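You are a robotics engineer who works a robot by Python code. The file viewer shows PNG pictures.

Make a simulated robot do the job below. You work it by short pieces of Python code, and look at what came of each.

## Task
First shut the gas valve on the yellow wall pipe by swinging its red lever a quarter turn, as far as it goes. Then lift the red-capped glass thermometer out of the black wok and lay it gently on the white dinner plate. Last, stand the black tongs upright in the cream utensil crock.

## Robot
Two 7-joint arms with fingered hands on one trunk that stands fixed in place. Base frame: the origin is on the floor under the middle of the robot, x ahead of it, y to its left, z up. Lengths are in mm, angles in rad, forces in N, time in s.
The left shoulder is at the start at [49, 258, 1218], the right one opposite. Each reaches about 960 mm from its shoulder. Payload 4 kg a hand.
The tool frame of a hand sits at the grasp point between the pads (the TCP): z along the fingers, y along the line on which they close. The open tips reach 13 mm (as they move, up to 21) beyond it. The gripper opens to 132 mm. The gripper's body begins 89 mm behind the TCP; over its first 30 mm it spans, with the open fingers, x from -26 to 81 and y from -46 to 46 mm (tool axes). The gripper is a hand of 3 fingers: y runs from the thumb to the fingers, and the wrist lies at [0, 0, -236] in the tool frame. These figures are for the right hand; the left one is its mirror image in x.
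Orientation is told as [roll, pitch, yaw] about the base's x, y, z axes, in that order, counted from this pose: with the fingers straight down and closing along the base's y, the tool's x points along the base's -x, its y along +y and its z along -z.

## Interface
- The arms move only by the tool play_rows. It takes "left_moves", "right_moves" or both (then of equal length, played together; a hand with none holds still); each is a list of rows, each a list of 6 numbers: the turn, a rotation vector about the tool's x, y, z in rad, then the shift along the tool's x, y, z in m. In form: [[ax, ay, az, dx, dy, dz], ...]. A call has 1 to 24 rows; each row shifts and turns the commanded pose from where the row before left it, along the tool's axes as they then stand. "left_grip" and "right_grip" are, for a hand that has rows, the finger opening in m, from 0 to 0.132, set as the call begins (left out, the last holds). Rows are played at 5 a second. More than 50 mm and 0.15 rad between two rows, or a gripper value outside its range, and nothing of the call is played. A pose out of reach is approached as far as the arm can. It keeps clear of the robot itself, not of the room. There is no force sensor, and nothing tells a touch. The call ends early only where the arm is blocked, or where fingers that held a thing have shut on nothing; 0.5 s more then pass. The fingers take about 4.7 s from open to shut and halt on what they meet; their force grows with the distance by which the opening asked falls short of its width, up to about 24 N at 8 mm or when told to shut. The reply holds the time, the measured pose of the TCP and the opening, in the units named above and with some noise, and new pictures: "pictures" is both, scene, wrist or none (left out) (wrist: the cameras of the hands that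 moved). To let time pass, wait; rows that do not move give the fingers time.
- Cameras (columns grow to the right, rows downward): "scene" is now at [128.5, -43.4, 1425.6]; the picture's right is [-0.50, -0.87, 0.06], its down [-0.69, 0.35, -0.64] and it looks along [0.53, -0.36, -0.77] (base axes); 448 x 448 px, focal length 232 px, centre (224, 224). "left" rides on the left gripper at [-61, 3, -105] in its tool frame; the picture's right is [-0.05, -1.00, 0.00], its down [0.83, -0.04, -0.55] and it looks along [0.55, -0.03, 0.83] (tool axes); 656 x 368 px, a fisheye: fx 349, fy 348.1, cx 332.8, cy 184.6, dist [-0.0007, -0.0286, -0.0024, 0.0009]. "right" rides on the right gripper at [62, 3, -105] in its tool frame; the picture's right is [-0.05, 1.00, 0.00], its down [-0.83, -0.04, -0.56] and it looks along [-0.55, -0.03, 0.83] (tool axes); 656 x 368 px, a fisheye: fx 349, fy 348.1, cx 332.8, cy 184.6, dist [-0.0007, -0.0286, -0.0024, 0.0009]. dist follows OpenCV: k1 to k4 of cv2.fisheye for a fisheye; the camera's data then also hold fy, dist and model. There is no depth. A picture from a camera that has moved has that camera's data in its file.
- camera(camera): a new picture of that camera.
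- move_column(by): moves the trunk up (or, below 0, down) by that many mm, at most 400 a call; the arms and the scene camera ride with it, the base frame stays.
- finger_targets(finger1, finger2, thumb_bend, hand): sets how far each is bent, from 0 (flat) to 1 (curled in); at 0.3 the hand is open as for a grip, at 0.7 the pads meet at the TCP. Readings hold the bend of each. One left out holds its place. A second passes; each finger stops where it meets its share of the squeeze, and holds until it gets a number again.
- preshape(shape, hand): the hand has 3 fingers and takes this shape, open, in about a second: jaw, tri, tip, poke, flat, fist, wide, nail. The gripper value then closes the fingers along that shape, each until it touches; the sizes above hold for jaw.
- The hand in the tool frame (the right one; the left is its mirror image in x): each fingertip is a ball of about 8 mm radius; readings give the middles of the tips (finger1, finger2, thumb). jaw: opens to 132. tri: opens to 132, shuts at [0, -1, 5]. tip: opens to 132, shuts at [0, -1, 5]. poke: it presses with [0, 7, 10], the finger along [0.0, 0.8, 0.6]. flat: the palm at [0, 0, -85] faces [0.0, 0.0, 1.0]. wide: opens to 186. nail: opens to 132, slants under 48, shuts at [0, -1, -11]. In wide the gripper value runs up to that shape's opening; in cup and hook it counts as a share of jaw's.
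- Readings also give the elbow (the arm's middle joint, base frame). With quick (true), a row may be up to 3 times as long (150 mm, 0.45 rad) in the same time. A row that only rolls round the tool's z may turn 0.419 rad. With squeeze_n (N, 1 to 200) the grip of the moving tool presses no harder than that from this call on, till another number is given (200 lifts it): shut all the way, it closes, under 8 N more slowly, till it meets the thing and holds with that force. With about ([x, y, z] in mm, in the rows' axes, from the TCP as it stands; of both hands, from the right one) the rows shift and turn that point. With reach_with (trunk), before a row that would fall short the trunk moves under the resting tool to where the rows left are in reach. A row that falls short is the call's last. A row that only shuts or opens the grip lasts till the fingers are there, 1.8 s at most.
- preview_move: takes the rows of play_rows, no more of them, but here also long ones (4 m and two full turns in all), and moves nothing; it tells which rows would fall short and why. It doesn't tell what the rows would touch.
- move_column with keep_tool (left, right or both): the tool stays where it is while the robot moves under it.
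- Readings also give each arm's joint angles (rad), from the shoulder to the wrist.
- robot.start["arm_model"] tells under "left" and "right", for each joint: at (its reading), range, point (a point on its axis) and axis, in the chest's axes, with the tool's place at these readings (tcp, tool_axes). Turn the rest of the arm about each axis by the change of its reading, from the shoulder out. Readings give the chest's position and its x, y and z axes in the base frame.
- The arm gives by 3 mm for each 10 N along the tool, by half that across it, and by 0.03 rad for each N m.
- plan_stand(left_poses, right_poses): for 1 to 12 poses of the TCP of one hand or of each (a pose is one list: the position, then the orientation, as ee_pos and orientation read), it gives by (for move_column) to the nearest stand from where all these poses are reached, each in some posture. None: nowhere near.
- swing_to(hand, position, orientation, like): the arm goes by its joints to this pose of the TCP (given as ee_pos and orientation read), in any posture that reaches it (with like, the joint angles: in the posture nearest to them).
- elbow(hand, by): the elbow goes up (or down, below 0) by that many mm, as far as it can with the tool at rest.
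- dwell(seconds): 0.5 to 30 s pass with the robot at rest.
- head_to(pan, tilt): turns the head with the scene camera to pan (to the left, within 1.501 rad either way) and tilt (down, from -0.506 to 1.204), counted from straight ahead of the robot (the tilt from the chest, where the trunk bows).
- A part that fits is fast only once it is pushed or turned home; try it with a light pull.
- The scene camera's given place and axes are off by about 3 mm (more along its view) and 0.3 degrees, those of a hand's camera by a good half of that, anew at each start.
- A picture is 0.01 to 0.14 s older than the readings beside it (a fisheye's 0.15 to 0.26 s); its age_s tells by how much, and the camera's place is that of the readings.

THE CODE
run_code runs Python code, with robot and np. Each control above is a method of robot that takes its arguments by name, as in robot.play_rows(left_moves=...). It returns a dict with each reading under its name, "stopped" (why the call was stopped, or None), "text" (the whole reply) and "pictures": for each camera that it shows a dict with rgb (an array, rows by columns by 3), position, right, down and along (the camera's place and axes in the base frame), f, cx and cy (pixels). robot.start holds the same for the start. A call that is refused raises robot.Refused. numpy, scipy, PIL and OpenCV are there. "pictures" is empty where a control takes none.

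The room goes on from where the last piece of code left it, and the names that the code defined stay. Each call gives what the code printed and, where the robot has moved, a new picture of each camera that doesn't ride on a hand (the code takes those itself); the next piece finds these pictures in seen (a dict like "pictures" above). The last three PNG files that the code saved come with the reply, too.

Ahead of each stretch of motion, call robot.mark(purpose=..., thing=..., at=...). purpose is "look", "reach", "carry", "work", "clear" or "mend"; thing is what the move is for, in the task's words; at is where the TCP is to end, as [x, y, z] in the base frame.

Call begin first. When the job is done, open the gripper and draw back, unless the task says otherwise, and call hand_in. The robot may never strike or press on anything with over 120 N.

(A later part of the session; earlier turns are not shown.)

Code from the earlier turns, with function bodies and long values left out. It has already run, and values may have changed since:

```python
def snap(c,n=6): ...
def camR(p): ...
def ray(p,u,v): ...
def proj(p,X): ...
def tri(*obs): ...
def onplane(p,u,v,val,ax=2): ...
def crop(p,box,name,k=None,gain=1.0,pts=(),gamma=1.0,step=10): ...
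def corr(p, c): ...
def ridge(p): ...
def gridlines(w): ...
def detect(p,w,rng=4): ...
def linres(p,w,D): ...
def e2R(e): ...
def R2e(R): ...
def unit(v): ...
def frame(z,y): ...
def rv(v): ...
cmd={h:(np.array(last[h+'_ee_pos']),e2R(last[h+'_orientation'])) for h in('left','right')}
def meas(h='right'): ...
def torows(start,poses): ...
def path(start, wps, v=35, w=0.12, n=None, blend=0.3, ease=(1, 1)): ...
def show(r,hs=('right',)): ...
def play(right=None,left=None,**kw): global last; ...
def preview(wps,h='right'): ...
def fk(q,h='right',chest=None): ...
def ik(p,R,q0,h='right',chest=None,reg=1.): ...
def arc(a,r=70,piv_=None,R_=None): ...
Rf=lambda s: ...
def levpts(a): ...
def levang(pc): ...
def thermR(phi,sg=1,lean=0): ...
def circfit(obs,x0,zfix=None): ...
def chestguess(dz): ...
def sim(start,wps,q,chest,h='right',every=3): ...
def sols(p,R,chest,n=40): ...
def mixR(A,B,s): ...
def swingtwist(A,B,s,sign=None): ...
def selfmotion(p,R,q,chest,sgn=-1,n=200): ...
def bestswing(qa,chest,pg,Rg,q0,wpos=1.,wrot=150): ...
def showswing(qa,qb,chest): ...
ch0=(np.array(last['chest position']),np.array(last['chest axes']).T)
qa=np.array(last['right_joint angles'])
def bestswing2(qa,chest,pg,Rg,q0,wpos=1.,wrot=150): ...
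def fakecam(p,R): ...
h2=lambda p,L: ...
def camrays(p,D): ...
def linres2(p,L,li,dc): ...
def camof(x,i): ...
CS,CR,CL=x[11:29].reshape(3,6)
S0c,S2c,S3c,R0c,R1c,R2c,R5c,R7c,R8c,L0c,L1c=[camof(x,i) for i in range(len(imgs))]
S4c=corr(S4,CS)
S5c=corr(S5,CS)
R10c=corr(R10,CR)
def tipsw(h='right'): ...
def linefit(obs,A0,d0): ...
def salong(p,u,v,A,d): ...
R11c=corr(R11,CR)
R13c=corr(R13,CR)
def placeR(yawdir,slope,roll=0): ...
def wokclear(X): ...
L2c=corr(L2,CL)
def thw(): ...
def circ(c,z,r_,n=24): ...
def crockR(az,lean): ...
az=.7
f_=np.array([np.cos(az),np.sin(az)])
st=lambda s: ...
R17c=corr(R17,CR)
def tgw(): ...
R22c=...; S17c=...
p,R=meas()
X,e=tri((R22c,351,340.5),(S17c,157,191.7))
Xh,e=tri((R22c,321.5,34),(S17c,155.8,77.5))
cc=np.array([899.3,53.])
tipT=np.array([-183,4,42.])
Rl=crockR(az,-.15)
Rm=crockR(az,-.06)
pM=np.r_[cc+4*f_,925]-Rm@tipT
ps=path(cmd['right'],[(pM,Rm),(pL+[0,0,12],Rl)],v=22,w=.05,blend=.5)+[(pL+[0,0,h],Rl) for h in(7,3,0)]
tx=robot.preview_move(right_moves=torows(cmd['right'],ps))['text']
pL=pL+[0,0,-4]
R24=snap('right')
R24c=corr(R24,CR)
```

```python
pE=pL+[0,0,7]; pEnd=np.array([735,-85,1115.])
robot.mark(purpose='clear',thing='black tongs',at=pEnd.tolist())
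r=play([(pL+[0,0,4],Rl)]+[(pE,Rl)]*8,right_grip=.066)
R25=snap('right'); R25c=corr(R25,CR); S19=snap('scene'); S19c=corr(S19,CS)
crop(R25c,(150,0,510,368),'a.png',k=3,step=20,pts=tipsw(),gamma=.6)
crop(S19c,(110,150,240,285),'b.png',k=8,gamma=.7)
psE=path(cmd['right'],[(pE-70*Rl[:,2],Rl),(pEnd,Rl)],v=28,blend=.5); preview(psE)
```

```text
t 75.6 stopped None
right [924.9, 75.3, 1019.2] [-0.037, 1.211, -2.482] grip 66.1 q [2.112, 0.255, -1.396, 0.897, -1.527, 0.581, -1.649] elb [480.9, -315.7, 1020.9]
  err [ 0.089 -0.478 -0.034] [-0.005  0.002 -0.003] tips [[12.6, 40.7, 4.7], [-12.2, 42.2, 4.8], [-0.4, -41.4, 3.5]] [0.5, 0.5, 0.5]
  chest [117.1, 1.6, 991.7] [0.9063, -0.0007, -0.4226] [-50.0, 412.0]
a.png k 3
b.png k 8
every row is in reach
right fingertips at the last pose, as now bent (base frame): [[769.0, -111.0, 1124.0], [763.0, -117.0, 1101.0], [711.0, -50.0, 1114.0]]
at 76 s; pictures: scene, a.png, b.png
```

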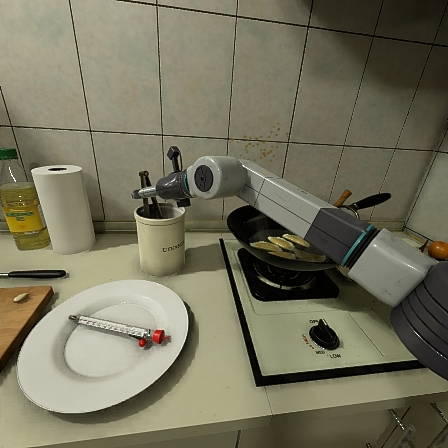

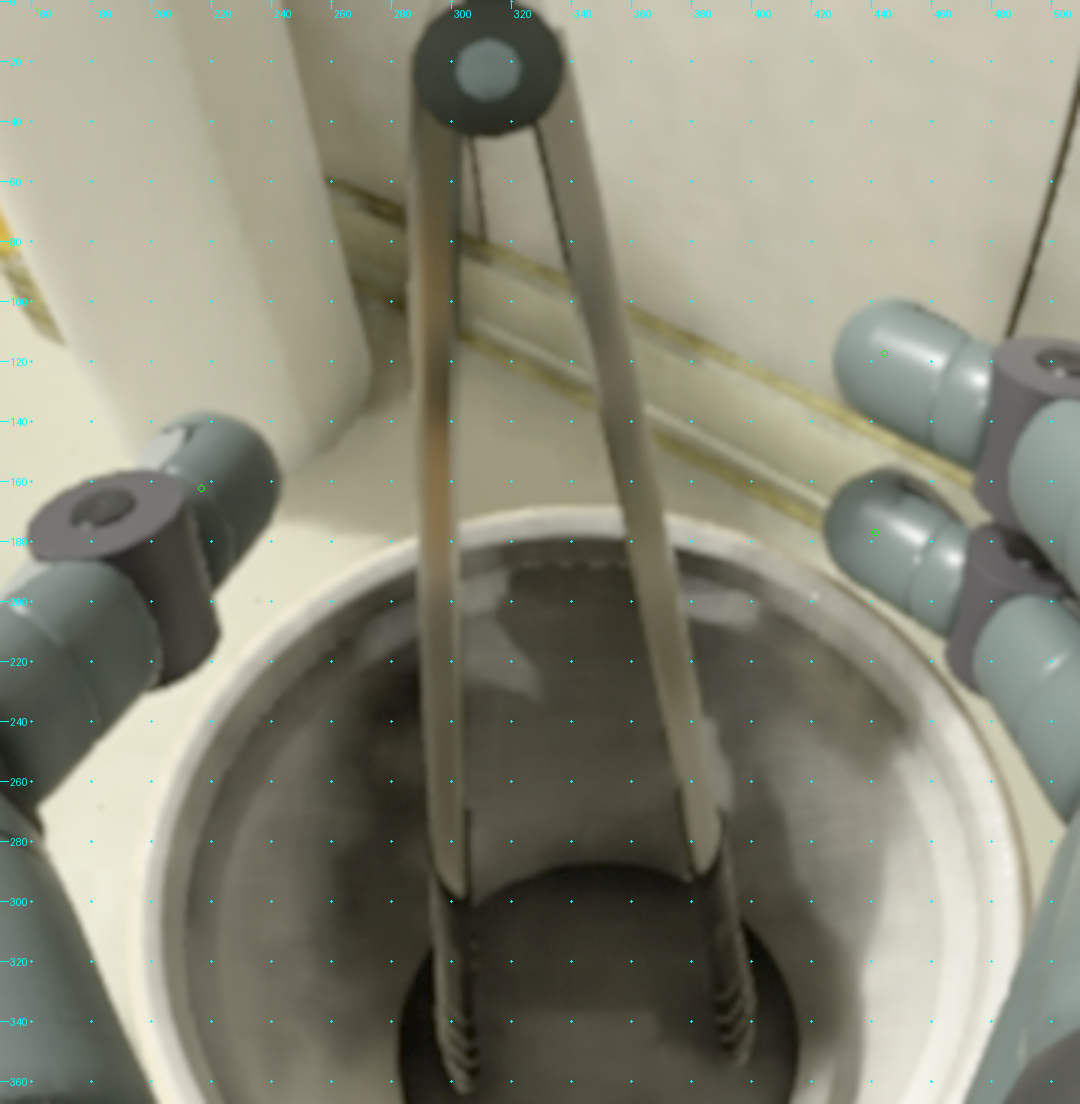

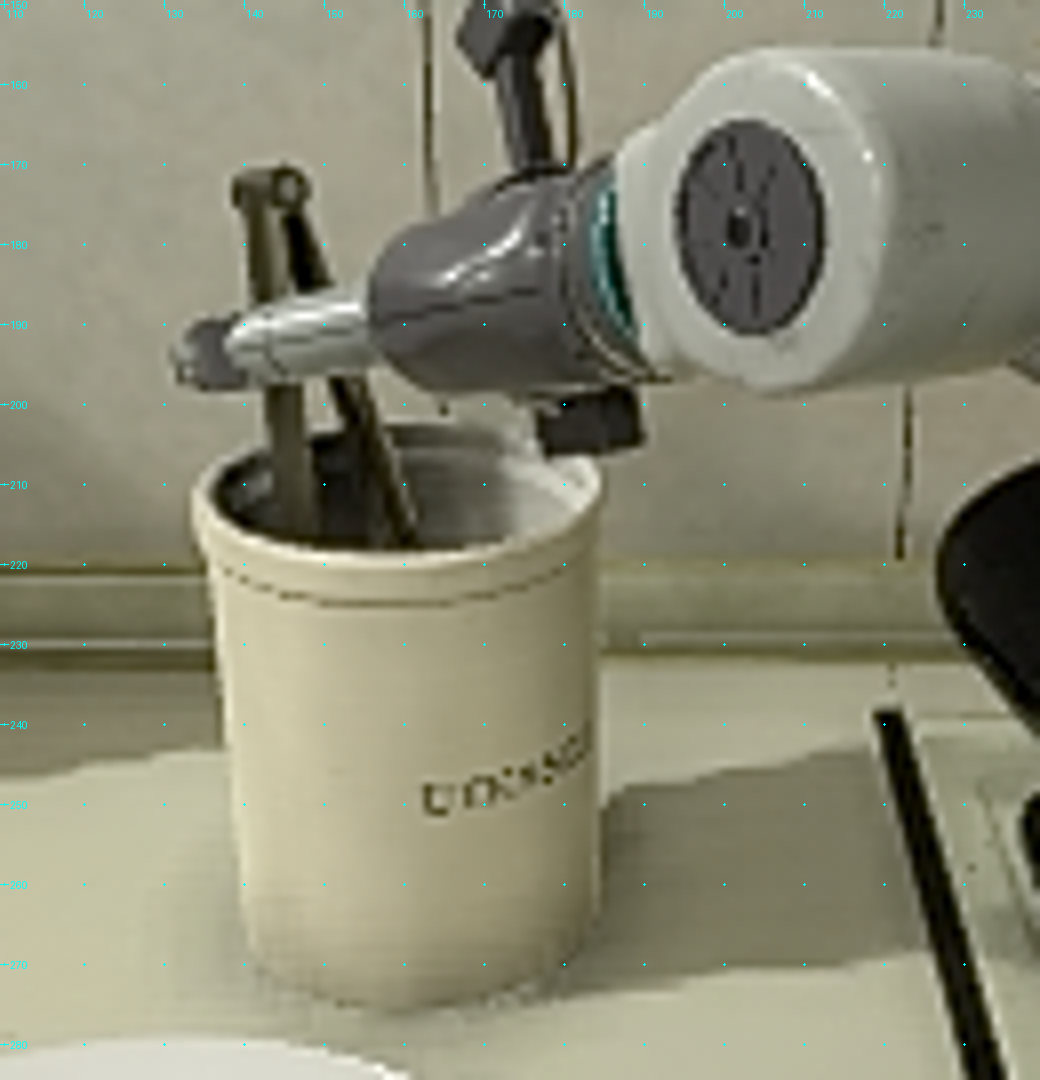

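```python
r=play(psE,right_grip=.132)
R26=snap('right'); R26c=corr(R26,CR); S20=snap('scene'); S20c=corr(S20,CS)
Xh,e=tri((R25c,312.5,22),(S19c,145.5,172.7)); Xh=Xh+11*np.r_[f_,-.25]
Xt=(onplane(R25c,304,362,834)+onplane(R25c,396,353,834))/2; d=Xh-Xt; print(Xh,e,Xt,np.linalg.norm(d),'lean deg',np.degrees(np.arccos(d[2]/np.linalg.norm(d))))
crop(R26c,(0,0,656,368),'a.png',k=2,step=1000,gamma=.8)
crop(S20c,(0,0,448,448),'b.png',k=3,step=1000,gamma=.8)
```

```text
t 78.6 stopped None
right [735.7, -85.0, 1115.2] [-0.039, 1.211, -2.482] grip 132.0 q [2.321, 0.923, -1.363, 1.707, -1.517, 0.792, -1.346] elb [363.1, -511.7, 1054.8]
  err [0.7 0.  0.2] [-0.005  0.002 -0.001] tips [[12.4, 73.9, 4.8], [-12.2, 73.8, 5.2], [-0.4, -76.1, 3.1]] [0.3, 0.3, 0.3]
  chest [116.5, 1.0, 991.3] [0.9059, -0.0003, -0.4235] [-50.0, 412.0]
[ 946.115   95.445 1061.187] [[-2.3, -5.1], [0.4, 0.6]] [892.988  46.303 834.   ] 238.43565173767573 lean deg 17.669405086503836
a.png k 2
b.png k 3
at 79 s; pictures: scene, a.png, b.png
```

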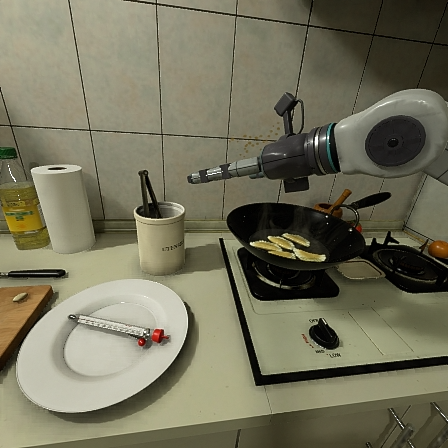

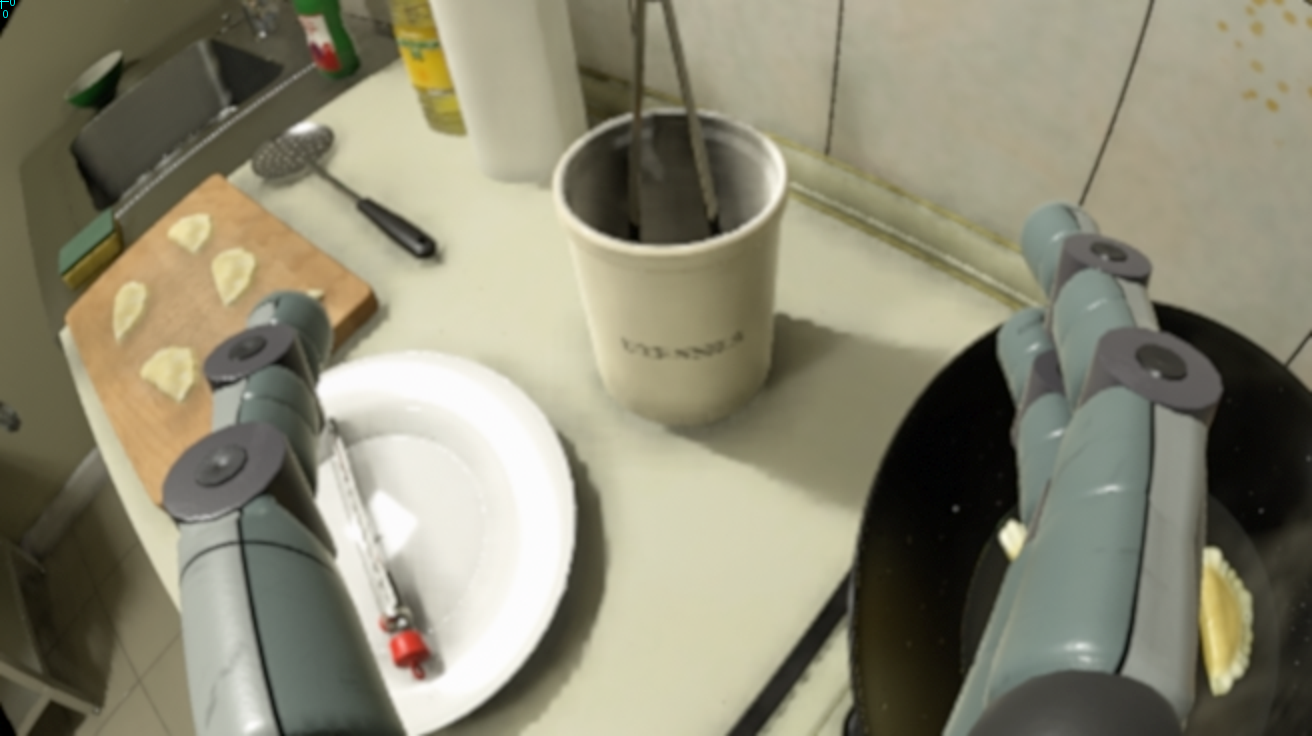

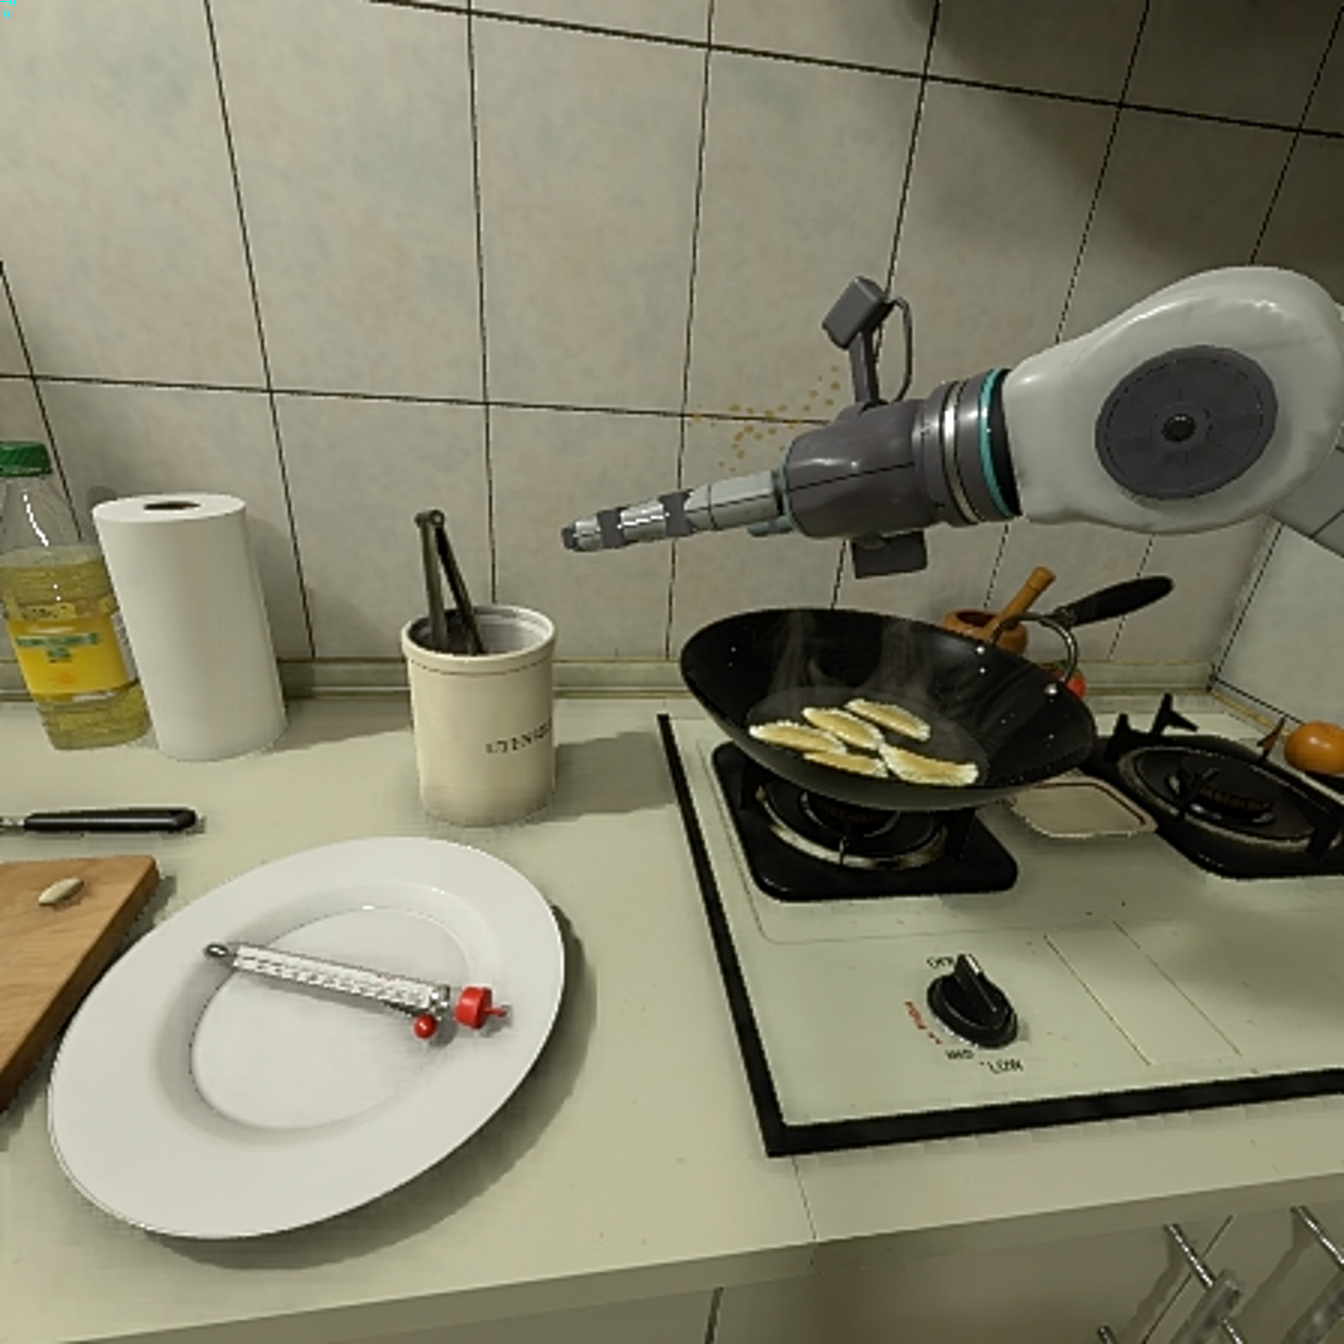

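```python
showswing(qa,np.array([1.285,1.056,-0.681,1.466,-2.007,1.428,0.164]),ch0)
L3=snap('left'); L3c=corr(L3,CL)
for n,pc_ in dict(S3=S3c,S4=S4c,R8=R8c,R10=R10c,R11=R11c,R13=R13c,R17=R17c,L2=L2c,L3=L3c).items(): print(n,proj(pc_,[402,-835,1045]))
crop(S3c,(350,110,448,210),'a.png',pts=levpts(-np.pi/2),gamma=.7)
```

```text
[ 440. -669. 1090.] [ 0.25 -0.97  0.  ] [ 0.31  0.08 -0.95] [ 195. -495. 1411.] [ 382. -440. 1089.]
     [ 405. -720. 1091.] [ 0.04 -0.98 -0.18] [ 0.81  0.14 -0.57] [ 121. -543. 1386.] [ 395. -488. 1134.]
     [ 400. -733. 1058.] [-0.02 -0.9  -0.44] [ 1.   -0.01 -0.03] [  74. -576. 1330.] [ 406. -521. 1163.]
     [ 439. -706. 1021.] [ 0.05 -0.73 -0.68] [ 0.85 -0.32  0.41] [  65. -593. 1261.] [ 427. -534. 1183.]
     [ 517. -642. 1012.] [ 0.23 -0.5  -0.83] [ 0.53 -0.66  0.54] [  95. -592. 1200.] [ 463. -523. 1209.]
     [ 611. -545. 1051.] [ 0.44 -0.25 -0.86] [ 0.22 -0.9   0.37] [ 155. -574. 1166.] [ 508. -486. 1255.]
     [ 690. -425. 1144.] [ 0.61 -0.   -0.79] [ 0.04 -1.    0.04] [ 228. -541. 1169.] [ 545. -424. 1331.]
S3 [393.154 152.036]
S4 [570.877  34.724]
R8 [ 635.668 -118.446]
R10 [ 516.97  -224.895]
R11 [ 527.722 -223.004]
R13 [ 521.329 -224.175]
R17 [-85.381 119.515]
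L2 [721.4   371.802]
L3 [721.356 371.867]
a.png k 11
at 79 s; pictures: a.png
```

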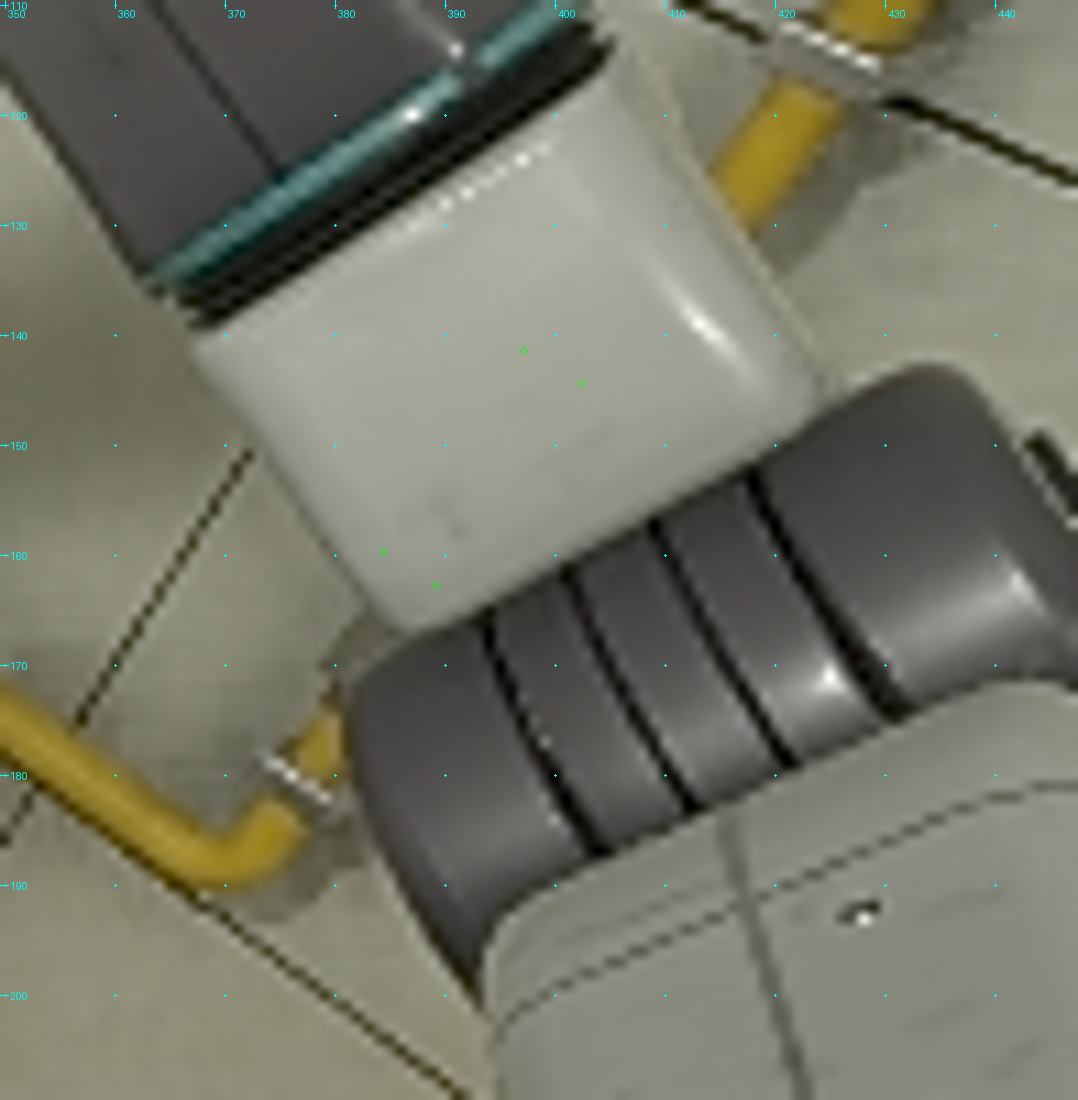

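Request:
hand_in()

```text
Handed in.
```

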